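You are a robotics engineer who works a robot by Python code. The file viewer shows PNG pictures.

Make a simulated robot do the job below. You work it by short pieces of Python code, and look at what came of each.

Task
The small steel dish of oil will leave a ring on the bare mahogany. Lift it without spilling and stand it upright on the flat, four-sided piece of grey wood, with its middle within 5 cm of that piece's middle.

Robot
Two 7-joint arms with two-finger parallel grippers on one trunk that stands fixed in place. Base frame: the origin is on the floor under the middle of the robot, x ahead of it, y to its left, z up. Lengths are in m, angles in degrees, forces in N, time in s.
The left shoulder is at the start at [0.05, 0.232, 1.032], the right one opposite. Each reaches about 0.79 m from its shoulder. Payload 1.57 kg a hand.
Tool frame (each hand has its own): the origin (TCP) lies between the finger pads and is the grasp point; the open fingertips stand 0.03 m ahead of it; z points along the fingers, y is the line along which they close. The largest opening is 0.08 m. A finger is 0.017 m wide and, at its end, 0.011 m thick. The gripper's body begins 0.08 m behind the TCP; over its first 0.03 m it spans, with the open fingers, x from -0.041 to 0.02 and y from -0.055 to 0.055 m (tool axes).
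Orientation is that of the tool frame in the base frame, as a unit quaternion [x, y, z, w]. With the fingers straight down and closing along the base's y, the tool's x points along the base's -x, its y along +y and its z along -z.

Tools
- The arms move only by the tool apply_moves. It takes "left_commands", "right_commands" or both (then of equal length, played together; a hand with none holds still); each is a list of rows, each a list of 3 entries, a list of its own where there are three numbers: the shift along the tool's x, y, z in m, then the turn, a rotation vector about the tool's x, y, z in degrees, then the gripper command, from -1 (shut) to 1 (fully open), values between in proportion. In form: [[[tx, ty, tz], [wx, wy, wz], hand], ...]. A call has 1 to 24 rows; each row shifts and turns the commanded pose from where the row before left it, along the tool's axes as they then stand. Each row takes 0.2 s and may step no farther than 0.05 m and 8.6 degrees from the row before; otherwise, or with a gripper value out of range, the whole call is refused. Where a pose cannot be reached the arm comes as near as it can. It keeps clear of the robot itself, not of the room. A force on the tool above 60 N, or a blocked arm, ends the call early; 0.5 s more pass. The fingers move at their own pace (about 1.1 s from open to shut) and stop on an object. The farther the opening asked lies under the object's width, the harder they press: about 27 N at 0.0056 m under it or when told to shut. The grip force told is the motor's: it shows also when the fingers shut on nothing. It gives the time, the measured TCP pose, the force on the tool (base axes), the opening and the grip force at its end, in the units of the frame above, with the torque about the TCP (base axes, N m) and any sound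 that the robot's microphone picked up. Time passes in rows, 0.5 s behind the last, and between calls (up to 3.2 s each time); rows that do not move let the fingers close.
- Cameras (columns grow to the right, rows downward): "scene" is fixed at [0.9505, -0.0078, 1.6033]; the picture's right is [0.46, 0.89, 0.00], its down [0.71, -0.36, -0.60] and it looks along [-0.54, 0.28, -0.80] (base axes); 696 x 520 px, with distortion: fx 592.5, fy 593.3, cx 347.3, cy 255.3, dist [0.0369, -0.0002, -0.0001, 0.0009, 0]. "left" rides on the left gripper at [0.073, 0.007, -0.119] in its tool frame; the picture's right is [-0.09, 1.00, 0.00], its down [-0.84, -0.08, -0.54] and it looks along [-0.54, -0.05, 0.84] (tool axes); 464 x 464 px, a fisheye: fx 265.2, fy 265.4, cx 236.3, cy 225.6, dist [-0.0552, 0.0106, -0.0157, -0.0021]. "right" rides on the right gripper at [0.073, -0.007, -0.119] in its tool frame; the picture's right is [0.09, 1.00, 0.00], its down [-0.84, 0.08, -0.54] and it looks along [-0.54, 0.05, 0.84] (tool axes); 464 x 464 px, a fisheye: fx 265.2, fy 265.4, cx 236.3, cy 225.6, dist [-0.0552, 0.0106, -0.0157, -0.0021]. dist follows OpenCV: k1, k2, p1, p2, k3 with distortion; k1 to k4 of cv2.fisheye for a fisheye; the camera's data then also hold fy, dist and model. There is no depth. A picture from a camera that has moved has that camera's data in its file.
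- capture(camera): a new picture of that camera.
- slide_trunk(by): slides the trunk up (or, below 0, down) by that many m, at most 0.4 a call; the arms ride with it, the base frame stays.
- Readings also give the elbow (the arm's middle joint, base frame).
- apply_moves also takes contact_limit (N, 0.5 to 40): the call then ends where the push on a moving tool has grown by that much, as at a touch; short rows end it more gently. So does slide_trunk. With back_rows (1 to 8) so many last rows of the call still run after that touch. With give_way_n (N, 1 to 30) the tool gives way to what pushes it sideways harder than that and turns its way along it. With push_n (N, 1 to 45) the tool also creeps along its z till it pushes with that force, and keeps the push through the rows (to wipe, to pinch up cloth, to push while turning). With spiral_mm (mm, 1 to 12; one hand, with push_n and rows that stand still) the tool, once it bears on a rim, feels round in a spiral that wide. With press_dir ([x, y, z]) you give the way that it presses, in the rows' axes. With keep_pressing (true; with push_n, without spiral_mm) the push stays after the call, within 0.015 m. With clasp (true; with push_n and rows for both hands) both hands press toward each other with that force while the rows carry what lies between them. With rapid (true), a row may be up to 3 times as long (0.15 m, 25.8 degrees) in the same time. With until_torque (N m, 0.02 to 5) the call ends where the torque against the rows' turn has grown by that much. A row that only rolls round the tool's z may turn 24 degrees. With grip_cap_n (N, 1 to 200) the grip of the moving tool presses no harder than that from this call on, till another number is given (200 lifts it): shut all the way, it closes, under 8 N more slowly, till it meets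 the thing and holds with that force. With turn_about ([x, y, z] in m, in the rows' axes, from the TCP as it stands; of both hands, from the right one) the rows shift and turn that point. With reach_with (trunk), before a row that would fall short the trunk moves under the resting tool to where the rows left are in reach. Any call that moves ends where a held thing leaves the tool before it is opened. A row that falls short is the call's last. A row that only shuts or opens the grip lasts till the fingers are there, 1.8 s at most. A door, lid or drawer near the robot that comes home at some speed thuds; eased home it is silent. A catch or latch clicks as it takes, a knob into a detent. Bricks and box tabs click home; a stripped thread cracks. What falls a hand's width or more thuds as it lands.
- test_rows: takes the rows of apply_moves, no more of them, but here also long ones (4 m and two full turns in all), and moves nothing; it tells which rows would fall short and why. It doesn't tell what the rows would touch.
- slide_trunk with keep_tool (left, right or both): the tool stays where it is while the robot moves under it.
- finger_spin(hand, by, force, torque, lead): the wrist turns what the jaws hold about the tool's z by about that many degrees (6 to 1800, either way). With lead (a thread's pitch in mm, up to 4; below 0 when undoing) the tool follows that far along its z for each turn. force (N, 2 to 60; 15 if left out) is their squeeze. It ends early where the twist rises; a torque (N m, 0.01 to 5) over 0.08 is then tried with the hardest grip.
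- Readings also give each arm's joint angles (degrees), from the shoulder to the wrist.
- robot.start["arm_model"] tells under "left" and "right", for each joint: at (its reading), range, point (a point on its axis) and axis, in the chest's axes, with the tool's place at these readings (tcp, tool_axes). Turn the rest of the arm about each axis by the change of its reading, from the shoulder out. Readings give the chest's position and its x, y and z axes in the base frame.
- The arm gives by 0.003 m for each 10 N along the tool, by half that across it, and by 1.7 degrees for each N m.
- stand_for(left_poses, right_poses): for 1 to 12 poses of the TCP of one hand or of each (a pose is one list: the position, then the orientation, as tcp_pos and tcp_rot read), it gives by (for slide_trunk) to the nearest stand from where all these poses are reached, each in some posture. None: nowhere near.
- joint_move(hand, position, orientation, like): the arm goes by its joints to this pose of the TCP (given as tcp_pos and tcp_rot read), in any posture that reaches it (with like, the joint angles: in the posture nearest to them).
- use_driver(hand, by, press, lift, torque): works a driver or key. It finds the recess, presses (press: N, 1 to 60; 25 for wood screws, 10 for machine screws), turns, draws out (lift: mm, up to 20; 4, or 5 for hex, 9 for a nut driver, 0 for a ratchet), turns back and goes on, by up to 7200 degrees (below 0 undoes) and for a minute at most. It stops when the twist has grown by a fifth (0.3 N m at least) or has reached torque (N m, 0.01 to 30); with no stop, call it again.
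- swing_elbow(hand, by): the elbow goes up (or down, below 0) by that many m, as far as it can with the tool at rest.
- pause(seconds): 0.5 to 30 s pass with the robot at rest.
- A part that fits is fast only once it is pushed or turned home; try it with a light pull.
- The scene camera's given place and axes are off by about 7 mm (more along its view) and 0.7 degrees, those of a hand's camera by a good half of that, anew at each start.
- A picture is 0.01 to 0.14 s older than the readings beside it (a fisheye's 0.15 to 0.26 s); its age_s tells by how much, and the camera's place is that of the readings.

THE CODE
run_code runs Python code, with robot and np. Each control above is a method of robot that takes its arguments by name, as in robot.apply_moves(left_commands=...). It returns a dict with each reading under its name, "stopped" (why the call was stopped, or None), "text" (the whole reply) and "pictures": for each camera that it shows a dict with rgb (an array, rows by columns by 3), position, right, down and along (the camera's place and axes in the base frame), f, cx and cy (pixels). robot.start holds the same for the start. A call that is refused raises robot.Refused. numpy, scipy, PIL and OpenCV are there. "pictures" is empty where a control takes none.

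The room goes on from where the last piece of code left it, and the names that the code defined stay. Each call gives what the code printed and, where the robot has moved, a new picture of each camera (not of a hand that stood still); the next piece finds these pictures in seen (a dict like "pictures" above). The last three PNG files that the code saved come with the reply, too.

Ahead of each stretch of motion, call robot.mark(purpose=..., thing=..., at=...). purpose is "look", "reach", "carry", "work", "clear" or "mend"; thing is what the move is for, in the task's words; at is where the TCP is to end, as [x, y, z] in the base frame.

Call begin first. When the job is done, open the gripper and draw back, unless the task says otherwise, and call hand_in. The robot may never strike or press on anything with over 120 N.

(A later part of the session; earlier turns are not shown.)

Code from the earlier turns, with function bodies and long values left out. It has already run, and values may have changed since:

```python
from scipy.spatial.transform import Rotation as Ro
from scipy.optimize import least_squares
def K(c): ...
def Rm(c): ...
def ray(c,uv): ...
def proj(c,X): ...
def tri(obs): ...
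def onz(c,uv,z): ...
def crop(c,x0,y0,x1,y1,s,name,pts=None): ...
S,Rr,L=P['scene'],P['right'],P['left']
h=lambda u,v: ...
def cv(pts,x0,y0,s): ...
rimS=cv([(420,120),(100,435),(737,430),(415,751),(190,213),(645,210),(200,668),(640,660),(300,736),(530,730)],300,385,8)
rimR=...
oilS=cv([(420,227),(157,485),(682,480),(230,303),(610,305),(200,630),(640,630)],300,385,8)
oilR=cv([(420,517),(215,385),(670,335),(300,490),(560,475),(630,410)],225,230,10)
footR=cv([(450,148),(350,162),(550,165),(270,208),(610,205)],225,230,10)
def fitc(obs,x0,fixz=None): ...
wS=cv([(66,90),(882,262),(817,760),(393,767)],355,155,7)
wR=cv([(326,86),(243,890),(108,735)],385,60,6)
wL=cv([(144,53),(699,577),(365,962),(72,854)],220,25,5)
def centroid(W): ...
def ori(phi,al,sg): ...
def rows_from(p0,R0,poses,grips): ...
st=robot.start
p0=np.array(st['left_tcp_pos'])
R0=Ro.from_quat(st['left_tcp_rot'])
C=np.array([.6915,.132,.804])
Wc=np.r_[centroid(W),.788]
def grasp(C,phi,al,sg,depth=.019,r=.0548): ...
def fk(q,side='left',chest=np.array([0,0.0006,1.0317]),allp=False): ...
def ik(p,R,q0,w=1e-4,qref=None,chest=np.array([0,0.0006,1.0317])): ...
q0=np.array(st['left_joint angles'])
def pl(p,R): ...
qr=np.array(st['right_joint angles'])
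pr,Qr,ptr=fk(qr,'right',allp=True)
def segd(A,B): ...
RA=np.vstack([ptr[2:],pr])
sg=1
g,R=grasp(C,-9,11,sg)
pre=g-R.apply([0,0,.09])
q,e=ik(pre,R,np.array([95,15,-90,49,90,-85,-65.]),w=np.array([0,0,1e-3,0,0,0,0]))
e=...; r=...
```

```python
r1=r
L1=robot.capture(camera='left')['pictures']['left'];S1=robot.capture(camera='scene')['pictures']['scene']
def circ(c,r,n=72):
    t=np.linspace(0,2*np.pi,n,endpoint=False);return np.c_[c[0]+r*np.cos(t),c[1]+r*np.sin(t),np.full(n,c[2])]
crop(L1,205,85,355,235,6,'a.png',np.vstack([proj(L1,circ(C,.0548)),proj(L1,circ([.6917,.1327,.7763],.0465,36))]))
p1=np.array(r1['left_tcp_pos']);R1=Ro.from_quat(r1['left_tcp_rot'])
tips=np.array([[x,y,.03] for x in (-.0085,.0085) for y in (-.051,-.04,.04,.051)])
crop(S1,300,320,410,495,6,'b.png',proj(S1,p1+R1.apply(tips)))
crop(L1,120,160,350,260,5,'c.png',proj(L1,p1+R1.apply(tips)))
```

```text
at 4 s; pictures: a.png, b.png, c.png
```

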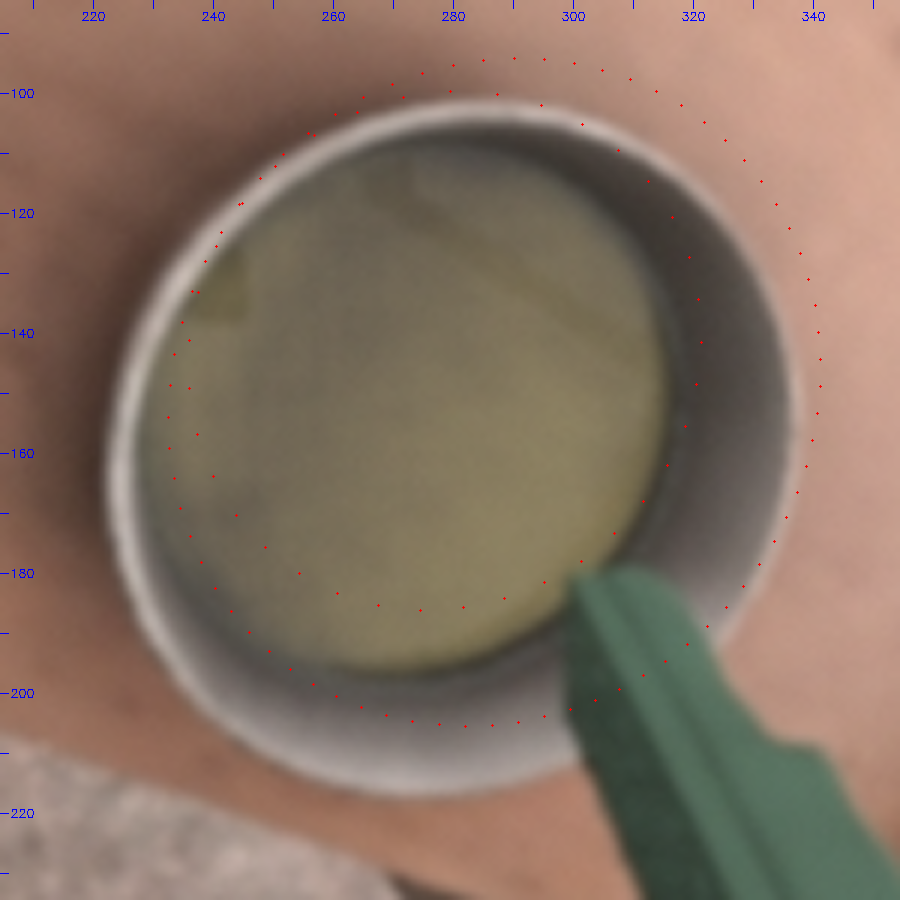

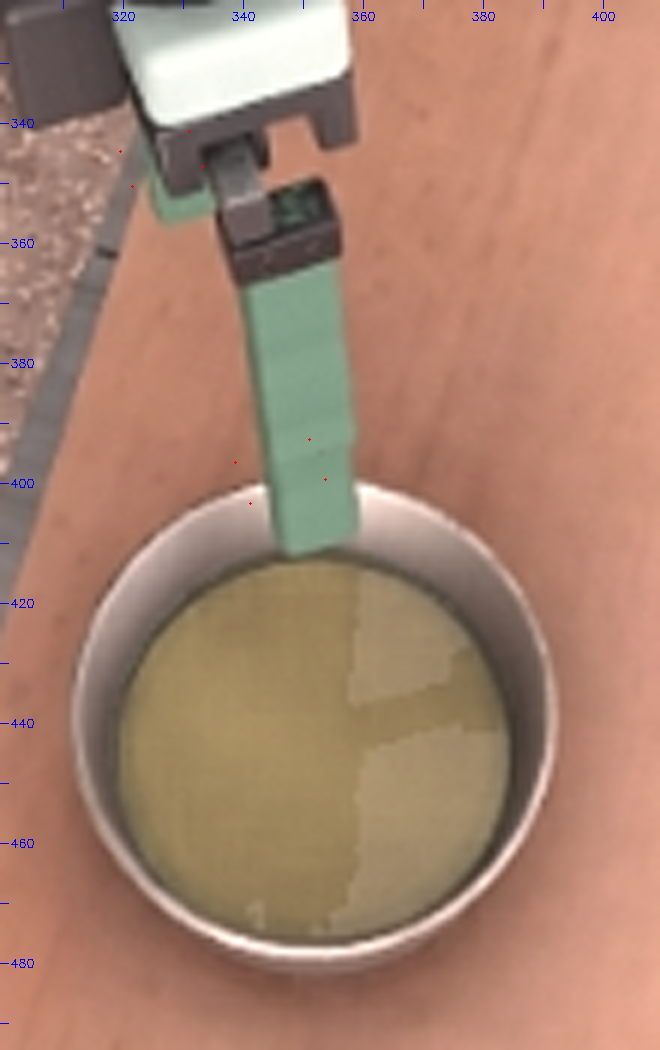

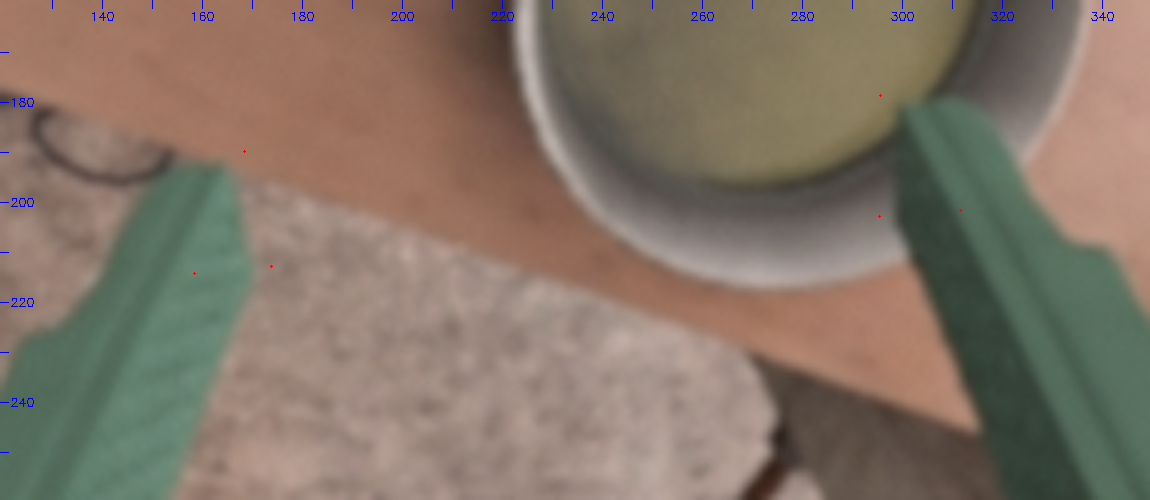

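```python
crop(L1,335,45,464,185,7,'a.png');crop(Rr,205,280,325,345,8,'b.png')
a=S['rgb'];
crop(S,110,90,450,250,4,'c.png',np.vstack([proj(S,p0+R0.apply(tips)),proj(S,np.array(st['right_tcp_pos'])+Ro.from_quat(st['right_tcp_rot']).apply(tips))]))
```

```text
at 4 s; pictures: a.png, b.png, c.png
```

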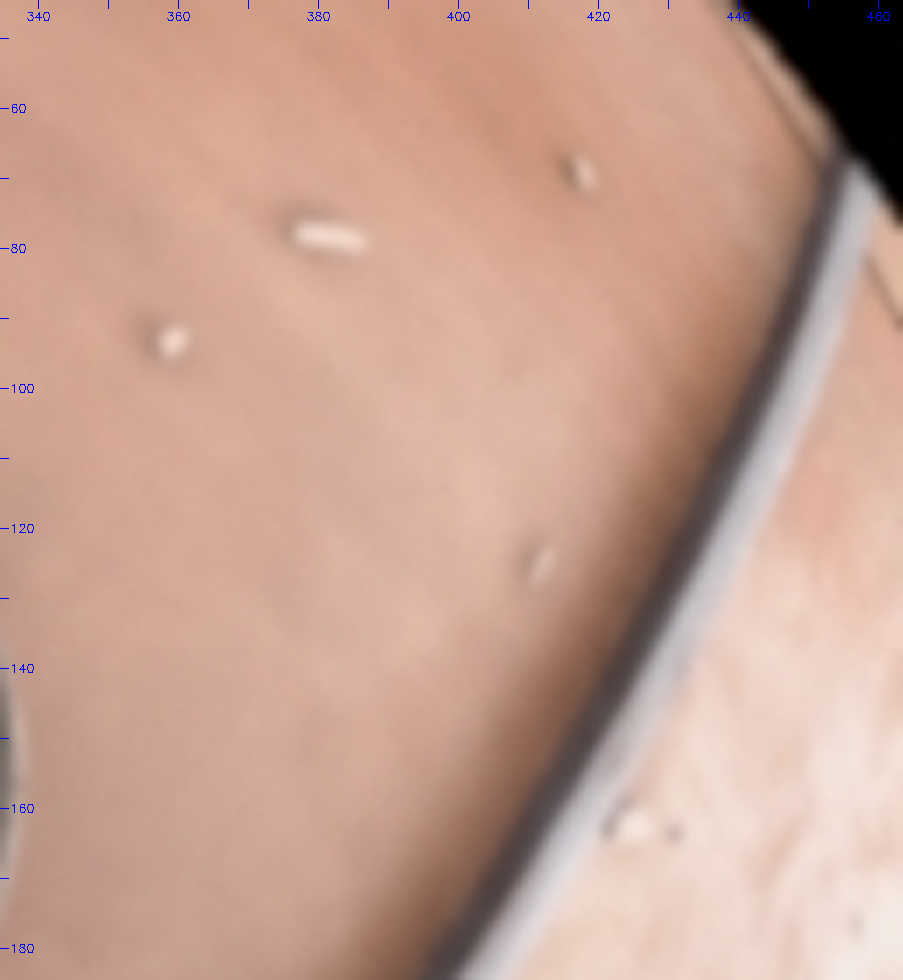

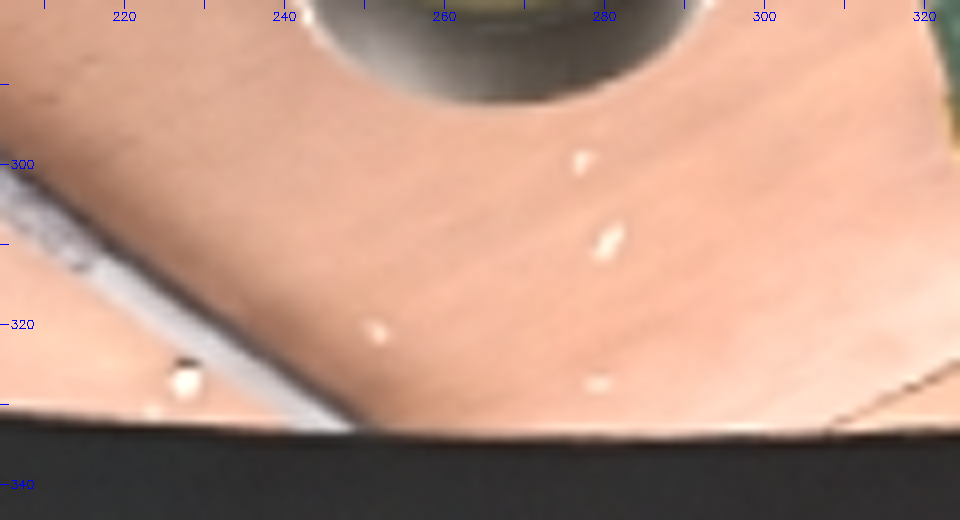

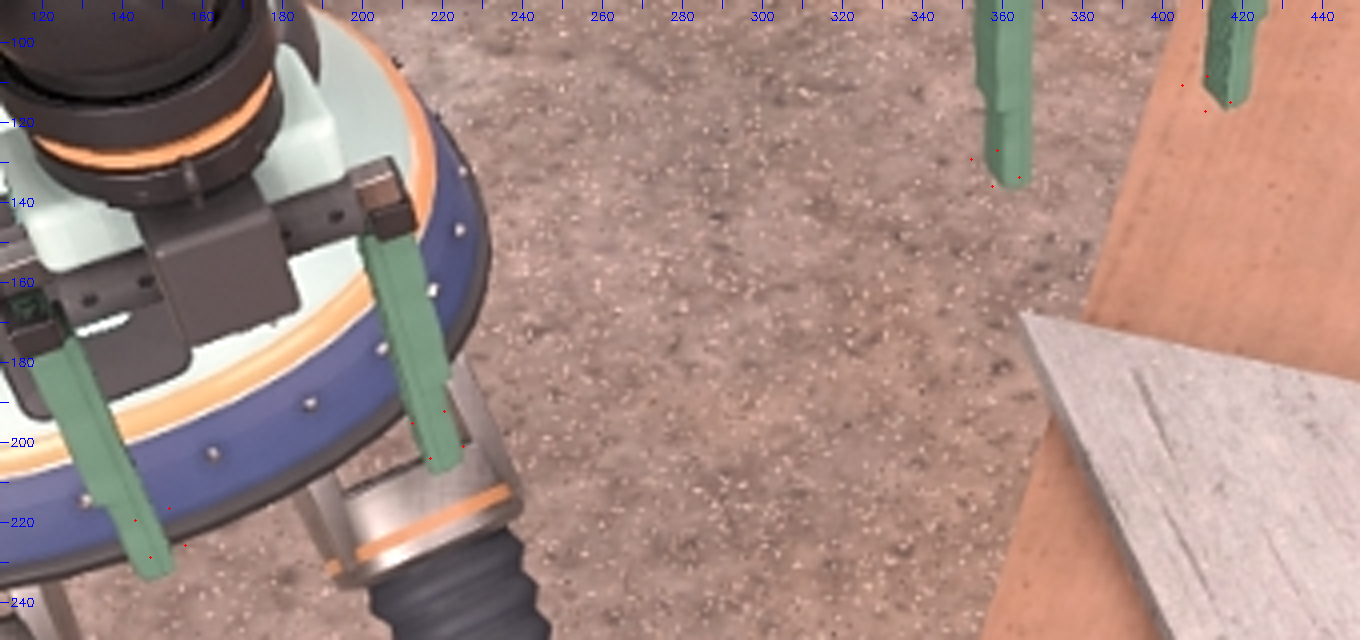

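```python
crop(S,400,400,560,520,6,'a.png');crop(L,195,290,270,345,10,'b.png')
crop(Rr,120,160,350,260,5,'c.png',proj(Rr,np.array(st['right_tcp_pos'])+Ro.from_quat(st['right_tcp_rot']).apply(tips)))
```

```text
at 4 s; pictures: a.png, b.png, c.png
```

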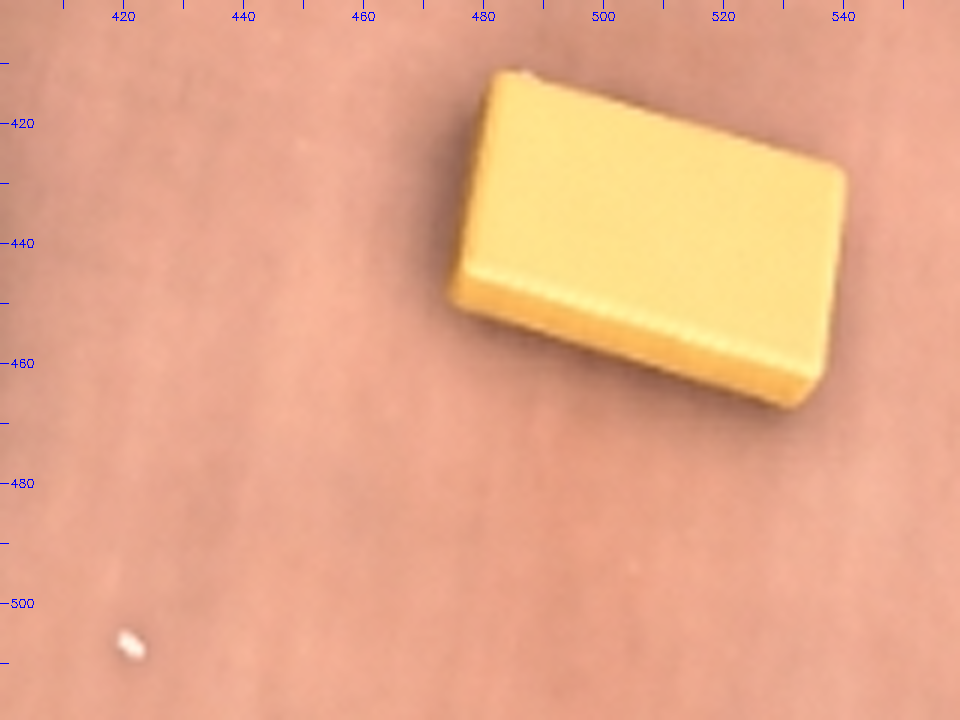

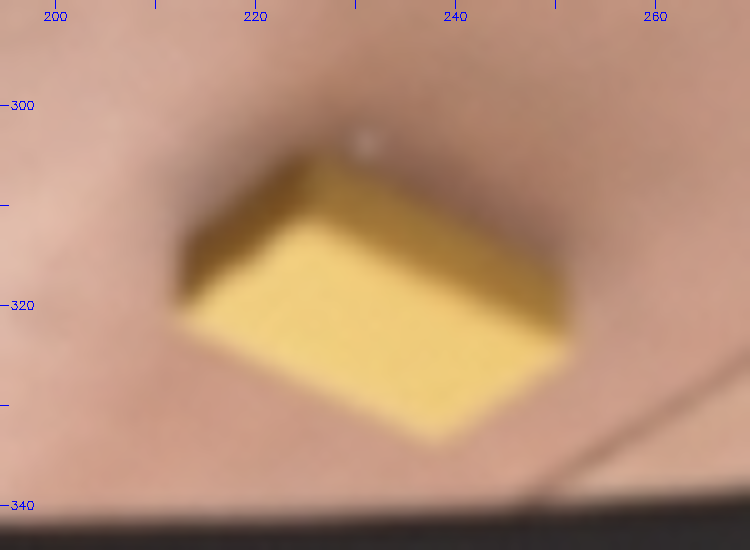

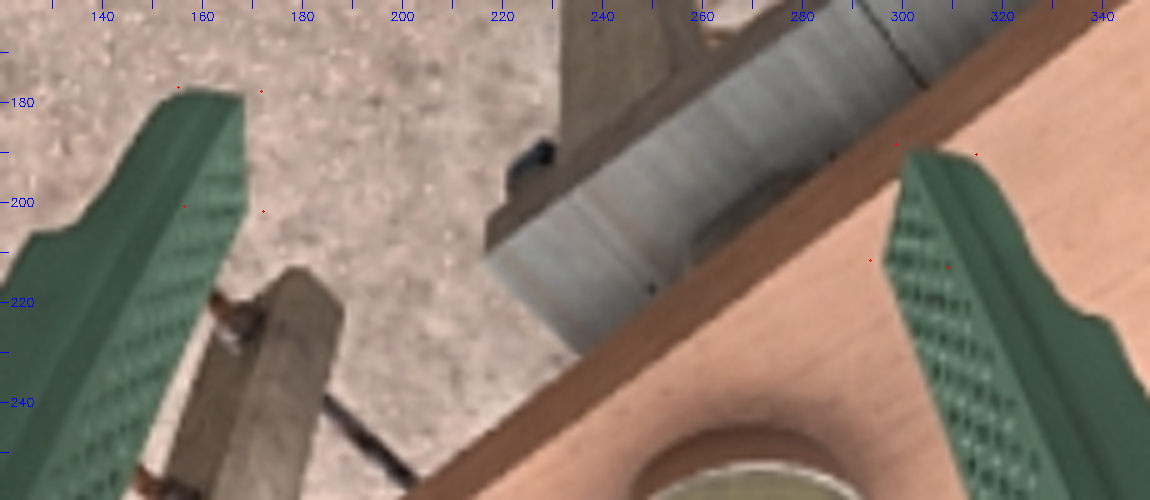

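```python
def adj(c,d):
    M=Rm(c);M2=Ro.from_rotvec(d[3:]).as_matrix()@M
    o=dict(c);o['position']=c['position']+M.T@d[:3];o['right'],o['down'],o['along']=M2;return o
cams={'S':(S,0),'R':(Rr,1),'L0':(L,2),'L1':(L1,2)}
cL=cv([(172,342),(330,237),(582,172),(540,565),(632,826)],335,45,7)
cR=cv([(582,161),(609,243),(598,384),(377,332),(186,381)],205,280,8)
yS=cv([(495,70),(848,168),(824,376),(463,270)],400,400,6);yL=cv([(310,216),(574,346),(440,447),(172,315)],195,290,10)
pts=[('w',{'S':wS[0],'R':wR[0],'L0':wL[0]}),('w',{'S':wS[1],'L0':wL[1]}),('w',{'S':wS[2],'R':wR[1],'L0':wL[2]}),('w',{'S':wS[3],'R':wR[2],'L0':wL[3]})]
pts+=[('t',{'L1':cL[i],'R':cR[i]}) for i in range(5)];pts[4][1]['S']=cv([(131,644)],400,400,6)[0]
pts+=[('y',{'S':yS[i],'L0':yL[i]}) for i in range(4)]
pts+=[('t',{'S':cv([(390,812)],355,155,7)[0],'R':cv([(80,715)],385,60,6)[0]})]
pr0=np.array(st['right_tcp_pos']);Rr0=Ro.from_quat(st['right_tcp_rot'])
c4=lambda p:cv([p],110,90,4)[0];c5=lambda p:cv([p],120,160,5)[0];c6=lambda p:cv([p],300,320,6)[0]
fing=[('L1',p1,R1,1,-1,0,c5((228,166))),('L1',p1,R1,-1,-1,0,c5((253,272))),('L1',p1,R1,1,1,0,c5((900,106))),('L1',p1,R1,-1,1,0,c5((897,218))),
('R',pr0,Rr0,1,-1,0,c5((243,94))),('R',pr0,Rr0,-1,-1,0,c5((248,207))),('R',pr0,Rr0,1,1,0,c5((907,148))),('R',pr0,Rr0,-1,1,0,c5((884,262))),
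('S',pr0,Rr0,-1,-1,1,c4((143,578))),('S',pr0,Rr0,-1,-1,0,c4((175,569))),('S',pr0,Rr0,-1,1,0,c4((436,474))),('S',pr0,Rr0,-1,1,1,c4((463,463))),
('S',p0,R0,-1,-1,1,c4((1007,189))),('S',p0,R0,-1,-1,0,c4((1031,183))),('S',p0,R0,-1,1,0,c4((1228,111))),('S',p0,R0,-1,1,1,c4((1249,103))),
('S',p1,R1,-1,1,1,c6((285,558))),('S',p1,R1,1,1,1,c6((358,537))),('S',p1,R1,-1,-1,0,c6((163,226)))]
rimL=cv([(490,110),(121,480),(797,410),(420,791),(230,222),(700,200),(205,705),(750,590),(350,135),(150,335),(540,772)],205,85,6)
oilL=cv([(666,380),(400,674),(600,212),(620,535),(520,637),(470,146),(280,650)],205,85,6)
rimobs={'S':rimS,'R':rimR,'L1':rimL};oilobs={'S':oilS,'R':oilR,'L1':oilL}
X0=np.array([tri([(cams[k][0],v) for k,v in o.items()])[0] for _,o in pts])
def circres(c,uv,cx,cy,z,r):
    X=onz(c,uv,z);d=X[:,:2]-[cx,cy];n=np.linalg.norm(d,axis=1);Y=np.c_[[cx,cy]+d/n[:,None]*r,np.full(len(n),z)]
    return np.sign(n-r)*np.linalg.norm(proj(c,Y)-uv,axis=1)
def unpack(x):
    return {k:adj(c,x[6*i:6*i+6]) for k,(c,i) in cams.items()},x[18:31],x[31:].reshape(-1,3)
def res(x,det=False):
    cs,(cx,cy,zr,rr,zo,ro,zt,zw,zy,hg,tz,th,rf),X=unpack(x);o=[]
    o.append(x[:6]/np.r_[.005,.005,.008,[np.radians(.5)]*3]);o.append(x[6:18]/np.tile(np.r_[[.003]*3,[np.radians(.3)]*3],2))
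    for (t,ob),Xi in zip(pts,X):
        o.append(np.concatenate([(proj(cs[k],Xi)[0]-v)/(1.2 if t=='y' else .6) for k,v in ob.items()]+[[(Xi[2]-dict(w=zw,t=zt+.001,y=zy)[t])/.0012]]))
    for k,p,Q,sx,sy,ou,uv in fing:
        o.append((proj(cs[k],p+Q.apply([sx*.0085,sy*(hg+ou*th),tz]))[0]-uv)/1.0)
    o.append([(hg-.041)/.002,(tz-.03)/.001,(th-.01)/.002])
    for k,v in rimobs.items(): o.append(circres(cs[k],v,cx,cy,zr,rr)/.6)
    for k,v in oilobs.items(): o.append(circres(cs[k],v,cx,cy,zo,ro)/.8)
    o.append(circres(cs['R'],footR,cx,cy,zt,rf)/.8)
    return o if det else np.concatenate(o)
x0=np.r_[np.zeros(18),.69,.13,.804,.055,.777,.047,.768,.788,.79,.041,.03,.01,.047,X0.ravel()]
sol=least_squares(res,x0,x_scale=.001);x=sol.x
cs,par,X=unpack(x);print(x[:18].reshape(3,6)*np.r_[[1000]*3,[57.3]*3]);print(dict(zip('cx cy zr rr zo ro zt zw zy hg tz th rf'.split(),par.round(4).tolist())));print(X)
print(np.sqrt(np.diag(np.linalg.inv(sol.jac.T@sol.jac)))[18:31]*1000)
for o in res(x,True): print(np.round(o,1))
print(centroid(X[:4]),X[:4].mean(0))
```

```text
[[ 4.321 -0.777 21.749 -0.39   0.749 -0.568]
 [ 0.588 -0.021  1.174  0.042  0.059  0.261]
 [-1.374 -1.775  2.608  0.328 -0.488 -0.182]]
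{'cx': 0.6796, 'cy': 0.1288, 'zr': 0.8165, 'rr': 0.0529, 'zo': 0.7897, 'ro': 0.0448, 'zt': 0.7828, 'zw': 0.7993, 'zy': 0.8053, 'hg': 0.0415, 'tz': 0.0293, 'th': 0.0094, 'rf': 0.0469}
[[0.224 0.392 0.799]
 [0.379 0.548 0.799]
 [0.506 0.442 0.8  ]
 [0.46  0.352 0.799]
 [0.79  0.172 0.784]
 [0.828 0.187 0.784]
 [0.904 0.201 0.784]
 [0.878 0.123 0.784]
 [0.91  0.063 0.784]
 [0.726 0.307 0.805]
 [0.781 0.362 0.805]
 [0.816 0.328 0.806]
 [0.761 0.273 0.805]
 [0.462 0.352 0.783]]
[0.495 0.458 1.273 0.219 1.599 0.372 1.812 1.814 2.544 0.306 0.904 0.65  1.116]
[ 0.9 -0.2  2.7 -0.8  1.5 -1.1]
[ 0.2 -0.   0.4  0.1  0.2  0.9 -0.5 -0.6  0.9  1.1 -1.6 -0.6]
[-0.4  0.   0.2 -0.4  0.3  0.4  0. ]
[-0.4 -0.2  0.2  0.3 -0.3]
[ 0.2 -0.2 -0.7  0.5  0.  -0.5  0.2]
[-0.7 -0.2 -0.7 -0.7  1.1  0.8  0.1]
[-0.2  0.3  0.7  0.1  0.1  0.2  0.1]
[-0.   0.1  0.1  0.  -0.1]
[ 0.2  0.2  0.4 -0.2 -0.1]
[-0.   0.1  0.2  0.1 -0.1]
[-0.3 -0.6 -0.9  0.1  0.5]
[ 0.2 -0.2 -0.4  0.3 -0.2]
[-0.2  0.1  0.3  0.2 -0. ]
[ 0.   0.2  0.1 -0.7  0.3]
[-0.2 -0.   0.2  0.3 -0.1]
[-0.1 -0.2 -0.   0.3 -0.3]
[-0.5 -1.2]
[0.1 0.9]
[-0.4 -1.2]
[-0.3  0.8]
[ 0.2 -0.9]
[-0.2  0.7]
[ 0.3 -0.1]
[-0.4  0.4]
[0.5 0.6]
[0.2 0. ]
[ 0.2 -0.1]
[0.5 0. ]
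[0.3 0.7]
[0.1 0.1]
[ 0.4 -0.1]
[ 0.7 -0.1]
[-0.2 -0. ]
[ 0.6 -0.7]
[-0.5 -0.2]
[ 0.3 -0.7 -0.3]
[-0.2 -0.6 -0.  -0.1 -0.   0.5  0.1 -0.3  1.2 -0.2]
[ 0.5  0.6 -0.7 -0.3 -0.4 -0.4  0.4 -0.   0.4  0.5]
[ 0.1 -1.   1.  -0.3 -0.4 -1.1  0.1  0.1  0.9  0.1  0.3]
[ 0.  -0.3 -0.1  0.3  0.4 -0.6 -0.3]
[ 0.4 -0.1  1.7  0.2  0.  -0.1]
[-0.9  0.6  0.2 -1.2  0.2  0.1  0.1]
[-0.   0.4  0.   0.1 -0.4]
[0.38  0.435] [0.392 0.434 0.799]
at 4 s; pictures: none, as the robot has not moved
```

```python
xcal=x.copy();C=np.array([par[0],par[1],par[2]]);rr=par[3];zt=par[6];Wc=np.r_[centroid(X[:4]),par[7]];Wq=X[:4].copy()
AL=12
g,Rg=grasp(C,-9,AL,1,depth=.020,r=rr)
def mj(t): return 10*t**3-15*t**4+6*t**5
def sm(t): return 3*t**2-2*t**3
def slerp(A,B,s): return A*Ro.from_rotvec((A.inv()*B).as_rotvec()*s)
n=8;poses=[]
d=Rg.inv().apply(p1-g)
for i in range(1,n+1):
    t=i/n;a=sm(min(1,t*1.6));b=sm(t)
    poses.append((g+Rg.apply([d[0]*(1-a),d[1]*(1-a),d[2]*(1-b)]),slerp(R1,Rg,a)))
rows=rows_from(p1,R1,poses,[-.3]*n)
g2,R2=grasp(Wc+[0,0,C[2]-zt],20,AL,1,depth=.02,r=rr)
t=robot.test_rows(left_commands=rows+rows_from(g,Rg,[(g+[0,0,.05],Rg),(g2+[0,0,.035],R2),(g2,R2),(g2-R2.apply([0,0,.1]),R2)],[-1]*4));print(g,d,t['text'])
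```

```text
[0.625 0.137 0.826] [ 0.005  0.008 -0.077] every row is in reach
at 4 s; pictures: scene
```

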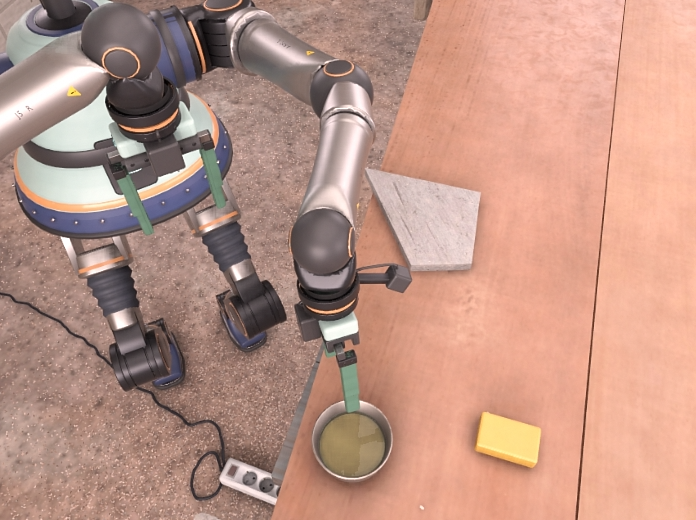

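```python
robot.mark(purpose="reach",thing="small steel dish of oil",at=[float(v) for v in g])
r2=robot.apply_moves(left_commands=rows);print(r2['text'])
L2=adj(robot.capture(camera='left')['pictures']['left'],xcal[12:18])
p2=np.array(r2['left_tcp_pos']);R2m=Ro.from_quat(r2['left_tcp_rot'])
crop(L2,170,100,400,330,4,'a.png',np.vstack([proj(L2,circ(C,rr)),proj(L2,circ([C[0],C[1],par[4]],par[5],36)),proj(L2,p2+R2m.apply([[0,0,.01],[0,0,.03]]))]))
```

```text
time: 6.4
left_tcp_pos: [0.6244, 0.1351, 0.8259]
left_tcp_rot: [0.757, 0.645, 0.066, 0.078]
left_wrist_force: [-0.1, -0.1, 0.4]
left_wrist_torque: [0.01, 0.01, -0.03]
left_gripper_width: 0.0283
left_finger_force: 0.0
left_joint angles: [90.5, 15.7, -91.4, 51.3, 86.0, -78.8, -63.1]
left_elbow: [0.3387, 0.2931, 1.0347]
right_tcp_pos: [0.4097, 0.0387, 1.0669]
right_tcp_rot: [0.001, 1.0, 0.0, 0.0]
right_wrist_force: [-0.2, 0.3, 0.0]
right_wrist_torque: [0.0, -0.01, -0.01]
right_gripper_width: 0.08
right_finger_force: 0.1
right_joint angles: [112.7, -2.3, -71.1, 64.3, 104.3, -115.0, 73.7]
right_elbow: [0.3179, -0.2037, 1.1541]
left joints allow a turn about the tool's z of: [110.0, -230.0]
trunk travel left (down, up): [-0.2, 0.243]
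chest position: [0.0, 0.0005, 1.0337]
chest axes: [[1.0, 0.0, 0.0], [0.0, 1.0, 0.0], [0.0, 0.0, 1.0]]
at 6 s; pictures: scene, left, a.png
```

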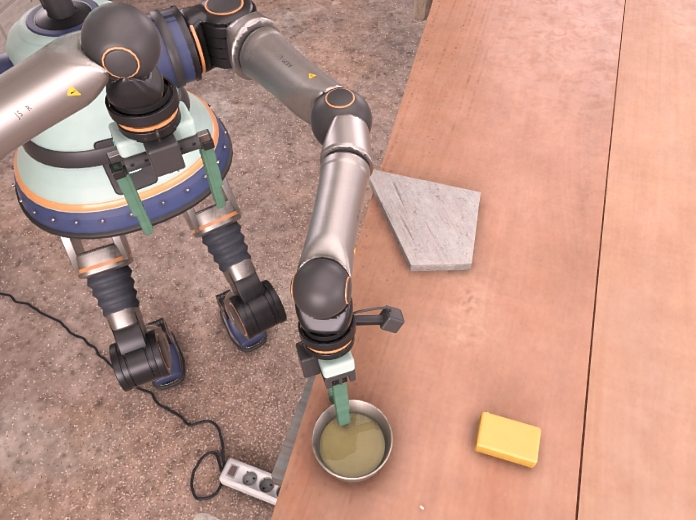

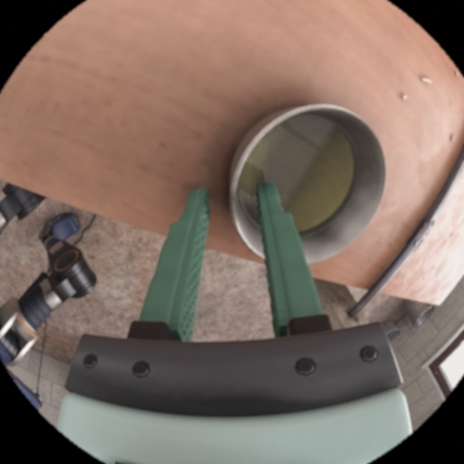

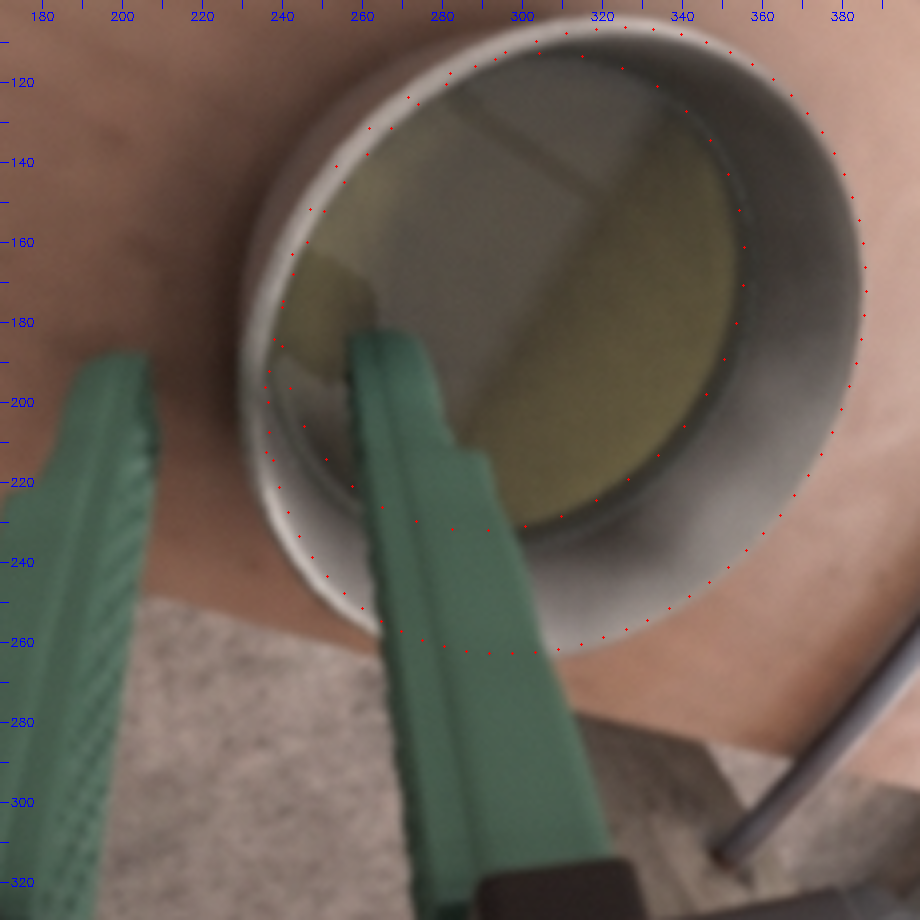

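```python
rimL2=cv([(620,24),(253,390),(862,270),(400,120),(300,230),(290,540),(780,530),(800,100),(600,645)],170,100,4)
f=least_squares(lambda p:circres(L2,rimL2,p[0],p[1],p[2],rr),C,x_scale=.001);print(f.x*1000,f.fun, R2m.inv().apply(f.x-p2)*1000)
robot.mark(purpose="reach",thing="small steel dish of oil",at=[float(v) for v in p2])
r3=robot.apply_moves(left_commands=[[[0,0,0],[0,0,0],-1]]*3);print(r3['text'])
L3=adj(robot.capture(camera='left')['pictures']['left'],xcal[12:18])
crop(L3,170,80,400,310,4,'a.png',np.vstack([proj(L3,circ(f.x,rr)),proj(L3,circ([f.x[0],f.x[1],par[4]],par[5],36))]))
```

```text
[677.617 129.821 819.131] [ 0.409  0.876 -1.322 -1.549  0.906 -0.791  1.452  0.625 -0.422] [ 3.245 50.889 17.48 ]
time: 7.5
left_tcp_pos: [0.6247, 0.1355, 0.8258]
left_tcp_rot: [0.755, 0.648, 0.065, 0.077]
left_wrist_force: [-0.1, -0.1, 0.2]
left_mean force: [-0.01, 0.09, 0.24]
left_wrist_torque: [0.02, 0.05, 0.01]
left_gripper_width: 0.004
left_finger_force: 27.1
left_joint angles: [90.5, 15.6, -91.4, 51.1, 86.0, -78.9, -62.7]
left_elbow: [0.3353, 0.2946, 1.0329]
right_tcp_pos: [0.4098, 0.0387, 1.0669]
right_tcp_rot: [0.001, 1.0, 0.0, 0.0]
right_wrist_force: [0.5, 0.5, -0.1]
right_mean force: [-0.02, 0.0, -0.08]
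right_wrist_torque: [-0.03, -0.03, 0.01]
right_gripper_width: 0.08
right_finger_force: 0.0
right_joint angles: [112.7, -2.3, -71.1, 64.3, 104.3, -115.0, 73.7]
right_elbow: [0.3179, -0.2037, 1.1541]
left joints allow a turn about the tool's z of: [110.0, -230.0]
trunk travel left (down, up): [-0.2, 0.243]
chest position: [0.0, 0.0005, 1.0337]
chest axes: [[1.0, 0.0, 0.0], [0.0, 1.0, 0.0], [0.0, 0.0, 1.0]]
at 8 s; pictures: scene, left, a.png
```

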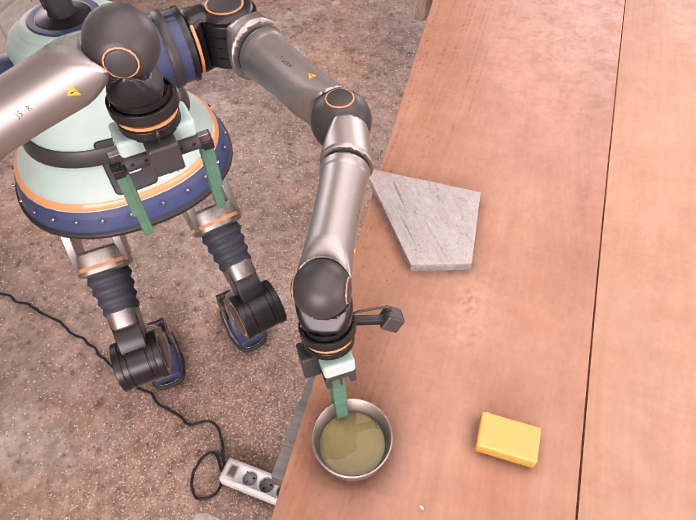

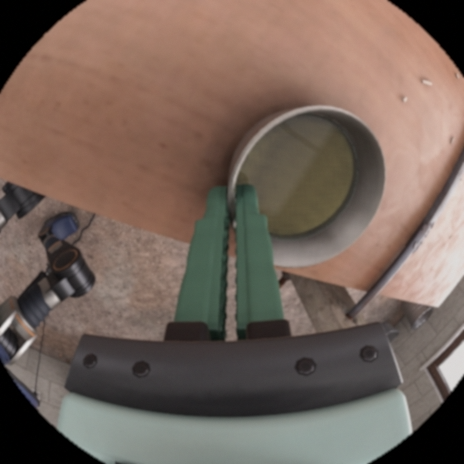

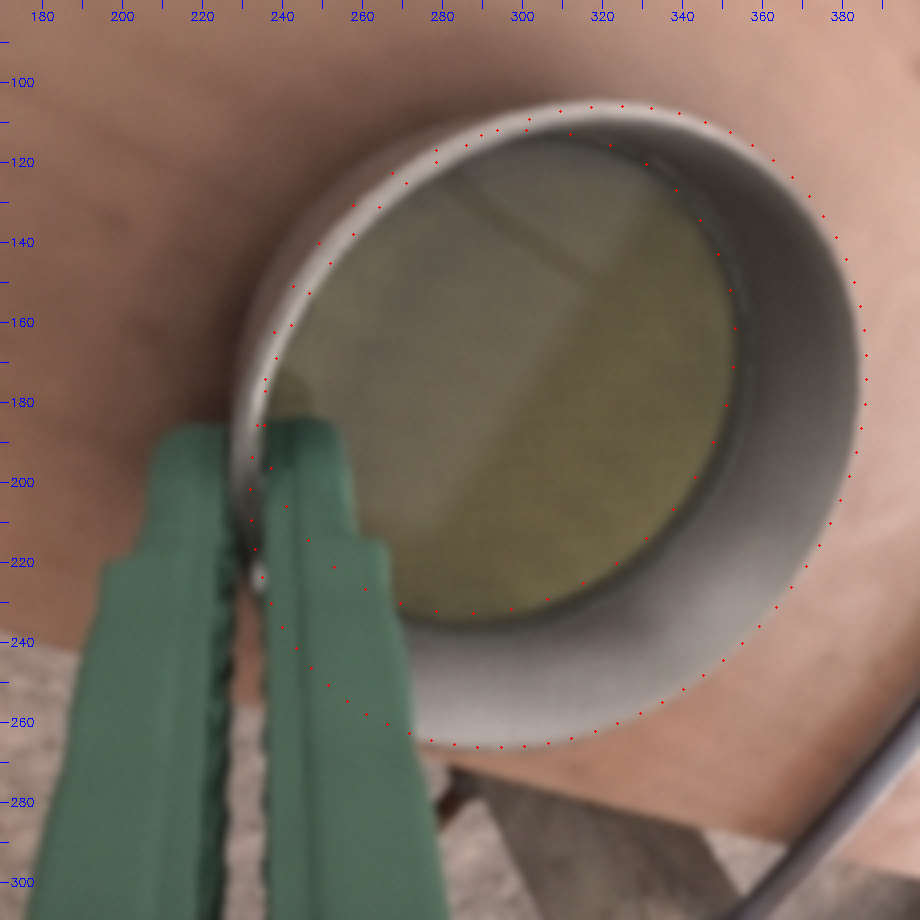

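```python
p3=np.array(r3['left_tcp_pos']);R3=Ro.from_quat(r3['left_tcp_rot'])
Cg=np.array([.6783,.1294,.818]);off=R3.inv().apply(Cg-p3)
top=p3+[-.006,.004,.05];n=7
poses=[(p3+np.r_[(top-p3)[:2]*sm(i/n)**3,.05*sm(i/n)],R3) for i in range(1,n+1)]
robot.mark(purpose="carry",thing="small steel dish of oil",at=[float(v) for v in top])
r4=robot.apply_moves(left_commands=rows_from(p3,R3,poses,[-1]*n));print(r4['text'])
L4=adj(robot.capture(camera='left')['pictures']['left'],xcal[12:18])
p4=np.array(r4['left_tcp_pos']);R4=Ro.from_quat(r4['left_tcp_rot'])
c4_=p4+R4.apply(R3.inv().apply(f.x-p3))
crop(L4,170,80,400,310,4,'a.png',np.vstack([proj(L4,circ(c4_,rr)),proj(L4,circ(c4_+[0,0,par[4]-f.x[2]],par[5],36))]))
```

```text
time: 9.4
left_tcp_pos: [0.6188, 0.1407, 0.877]
left_tcp_rot: [0.755, 0.648, 0.065, 0.077]
left_wrist_force: [0.1, -0.4, 0.4]
left_wrist_torque: [0.0, 0.0, 0.02]
left_gripper_width: 0.0
left_finger_force: 19.4
left_joint angles: [96.1, 17.0, -91.4, 53.2, 89.1, -83.4, -62.4]
left_elbow: [0.3367, 0.2977, 1.0635]
right_tcp_pos: [0.4097, 0.0387, 1.0669]
right_tcp_rot: [0.001, 1.0, 0.0, 0.0]
right_wrist_force: [-1.1, -0.1, -0.3]
right_wrist_torque: [0.01, -0.01, 0.03]
right_gripper_width: 0.08
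right_finger_force: 0.1
right_joint angles: [112.8, -2.3, -71.2, 64.3, 104.4, -115.0, 73.6]
right_elbow: [0.3179, -0.2037, 1.1541]
left joints allow a turn about the tool's z of: [110.0, -230.0]
trunk travel left (down, up): [-0.2, 0.243]
chest position: [-0.0001, 0.0005, 1.0334]
chest axes: [[1.0, 0.0, 0.0001], [0.0, 1.0, 0.0001], [-0.0001, -0.0001, 1.0]]
at 10 s; pictures: scene, left, a.png
```

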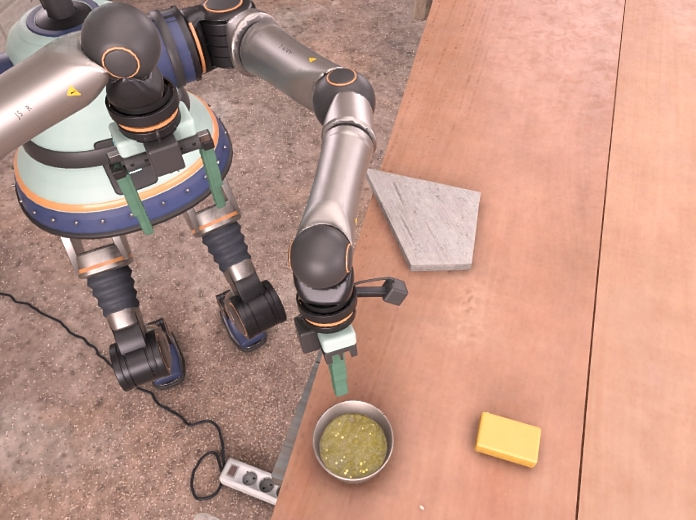

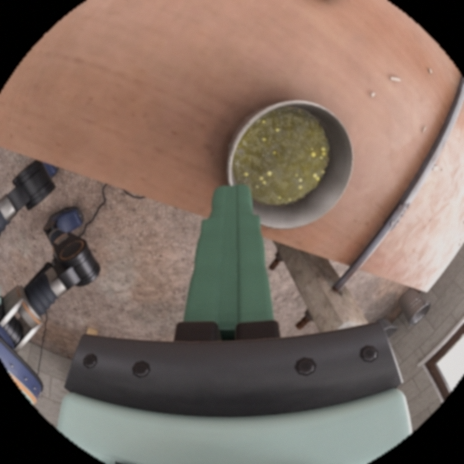

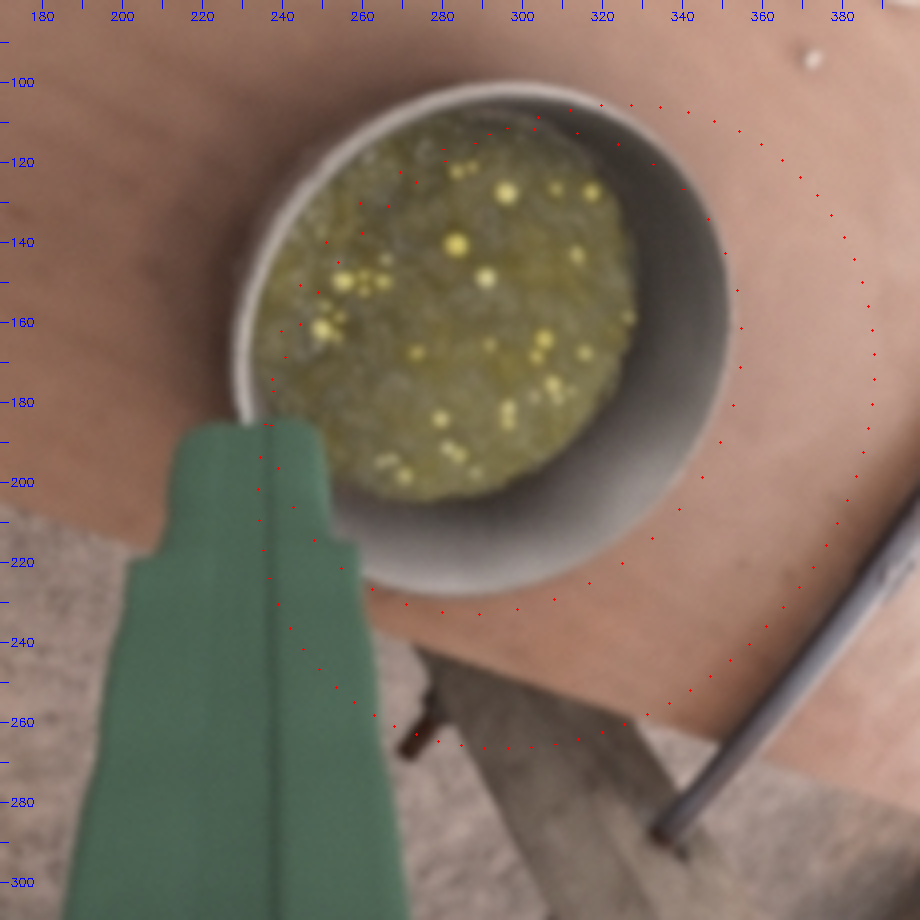

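```python
print(r4['stopped'],r4.keys())
S4=robot.capture(camera='scene')['pictures']['scene'];L4b=adj(robot.capture(camera='left')['pictures']['left'],xcal[12:18]);R4c=adj(robot.capture(camera='right')['pictures']['right'],xcal[6:12])
Sc=adj(S4,xcal[:6])
crop(Sc,290,375,420,505,7,'a.png',proj(Sc,circ(C,rr)));crop(L4b,190,70,390,260,5,'b.png',proj(L4b,circ(C,rr)));crop(R4c,215,200,325,310,8,'c.png',proj(R4c,circ(C,rr)))
```

```text
None dict_keys(['stopped', 'text', 'time', 'left_tcp_pos', 'left_tcp_rot', 'left_wrist_force', 'left_wrist_torque', 'left_gripper_width', 'left_finger_force', 'left_joint angles', 'left_elbow', 'right_tcp_pos', 'right_tcp_rot', 'right_wrist_force', 'right_wrist_torque', 'right_gripper_width', 'right_finger_force', 'right_joint angles', 'right_elbow', "left joints allow a turn about the tool's z of", 'trunk travel left (down, up)', 'chest position', 'chest axes', 'pictures'])
at 10 s; pictures: a.png, b.png, c.png
```

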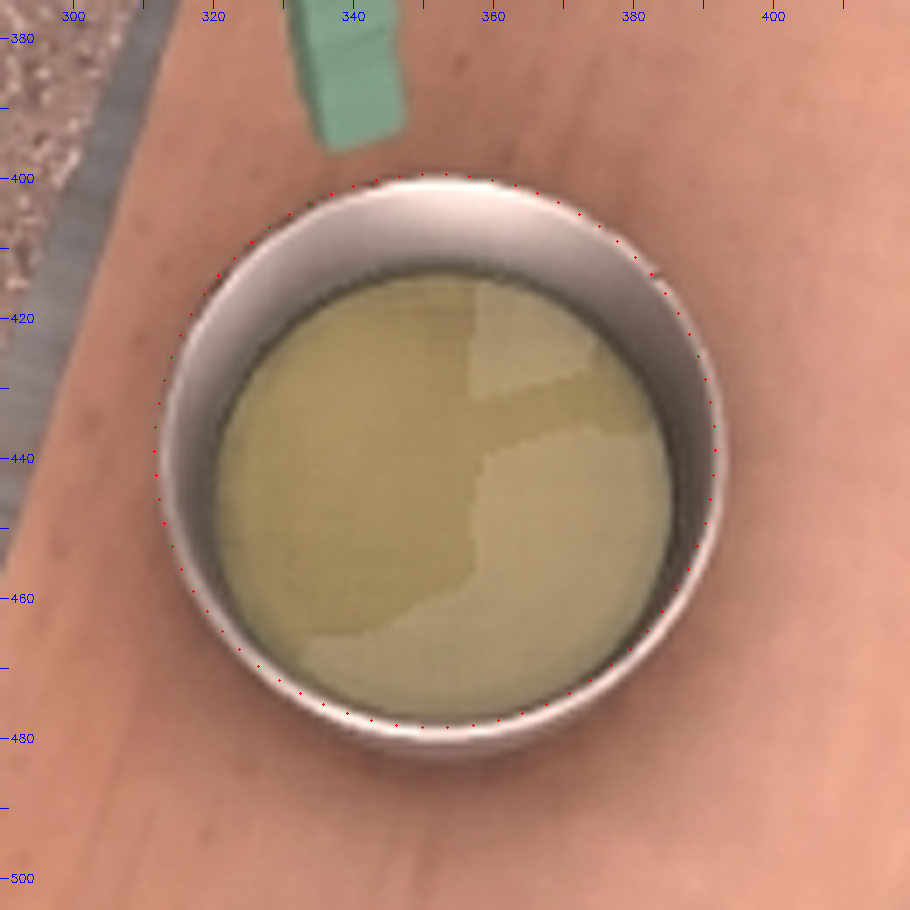

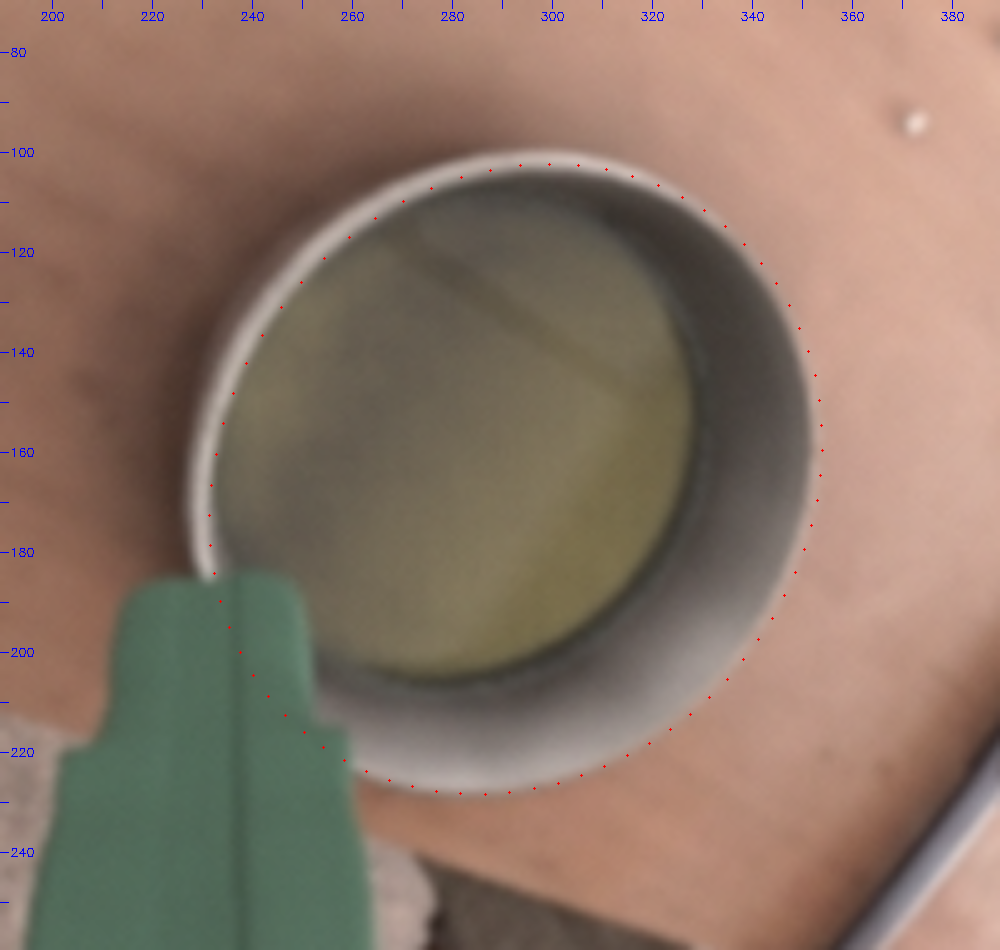

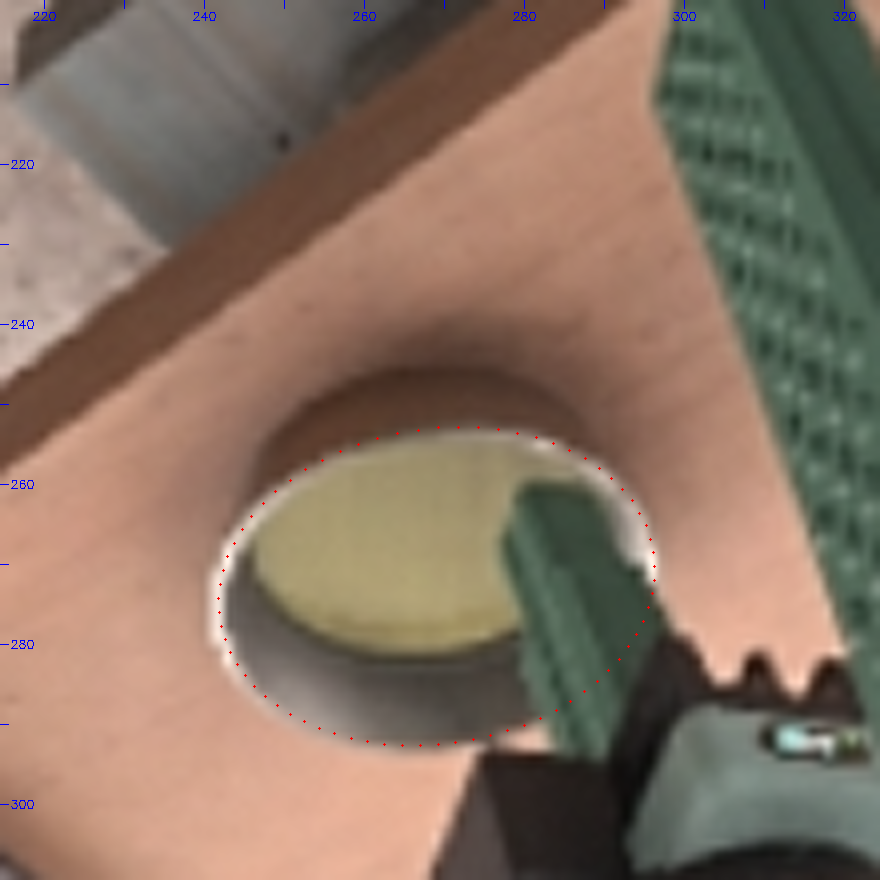

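```python
def enh(c,x0,y0,x1,y1,s,name,pts=None,gam=.7):
    d=dict(c);a=c['rgb'].astype(float);sub=a[y0:y1,x0:x1];lo_,hi_=np.percentile(sub,[.5,99.5])
    d['rgb']=(np.clip((a-lo_)/(hi_-lo_),0,1)**gam*255).astype(np.uint8);crop(d,x0,y0,x1,y1,s,name,pts)
T=np.array([[0,y,z] for y in (-.0035,.0035) for z in (-.01,0,.01,.02,.03)])
print(proj(L3,p3+R3.apply(T)))
enh(L3,195,150,275,260,9,'a.png',proj(L3,p3+R3.apply(T)))
enh(L2,215,95,325,260,6,'b.png')
enh(Rr,230,235,305,300,12,'c.png')
```

```text
[[227.987 233.28 ]
 [228.294 222.296]
 [228.575 212.581]
 [228.832 203.954]
 [229.066 196.259]
 [242.295 232.141]
 [241.734 221.201]
 [241.231 211.531]
 [240.78  202.948]
 [240.374 195.296]]
at 10 s; pictures: a.png, b.png, c.png
```

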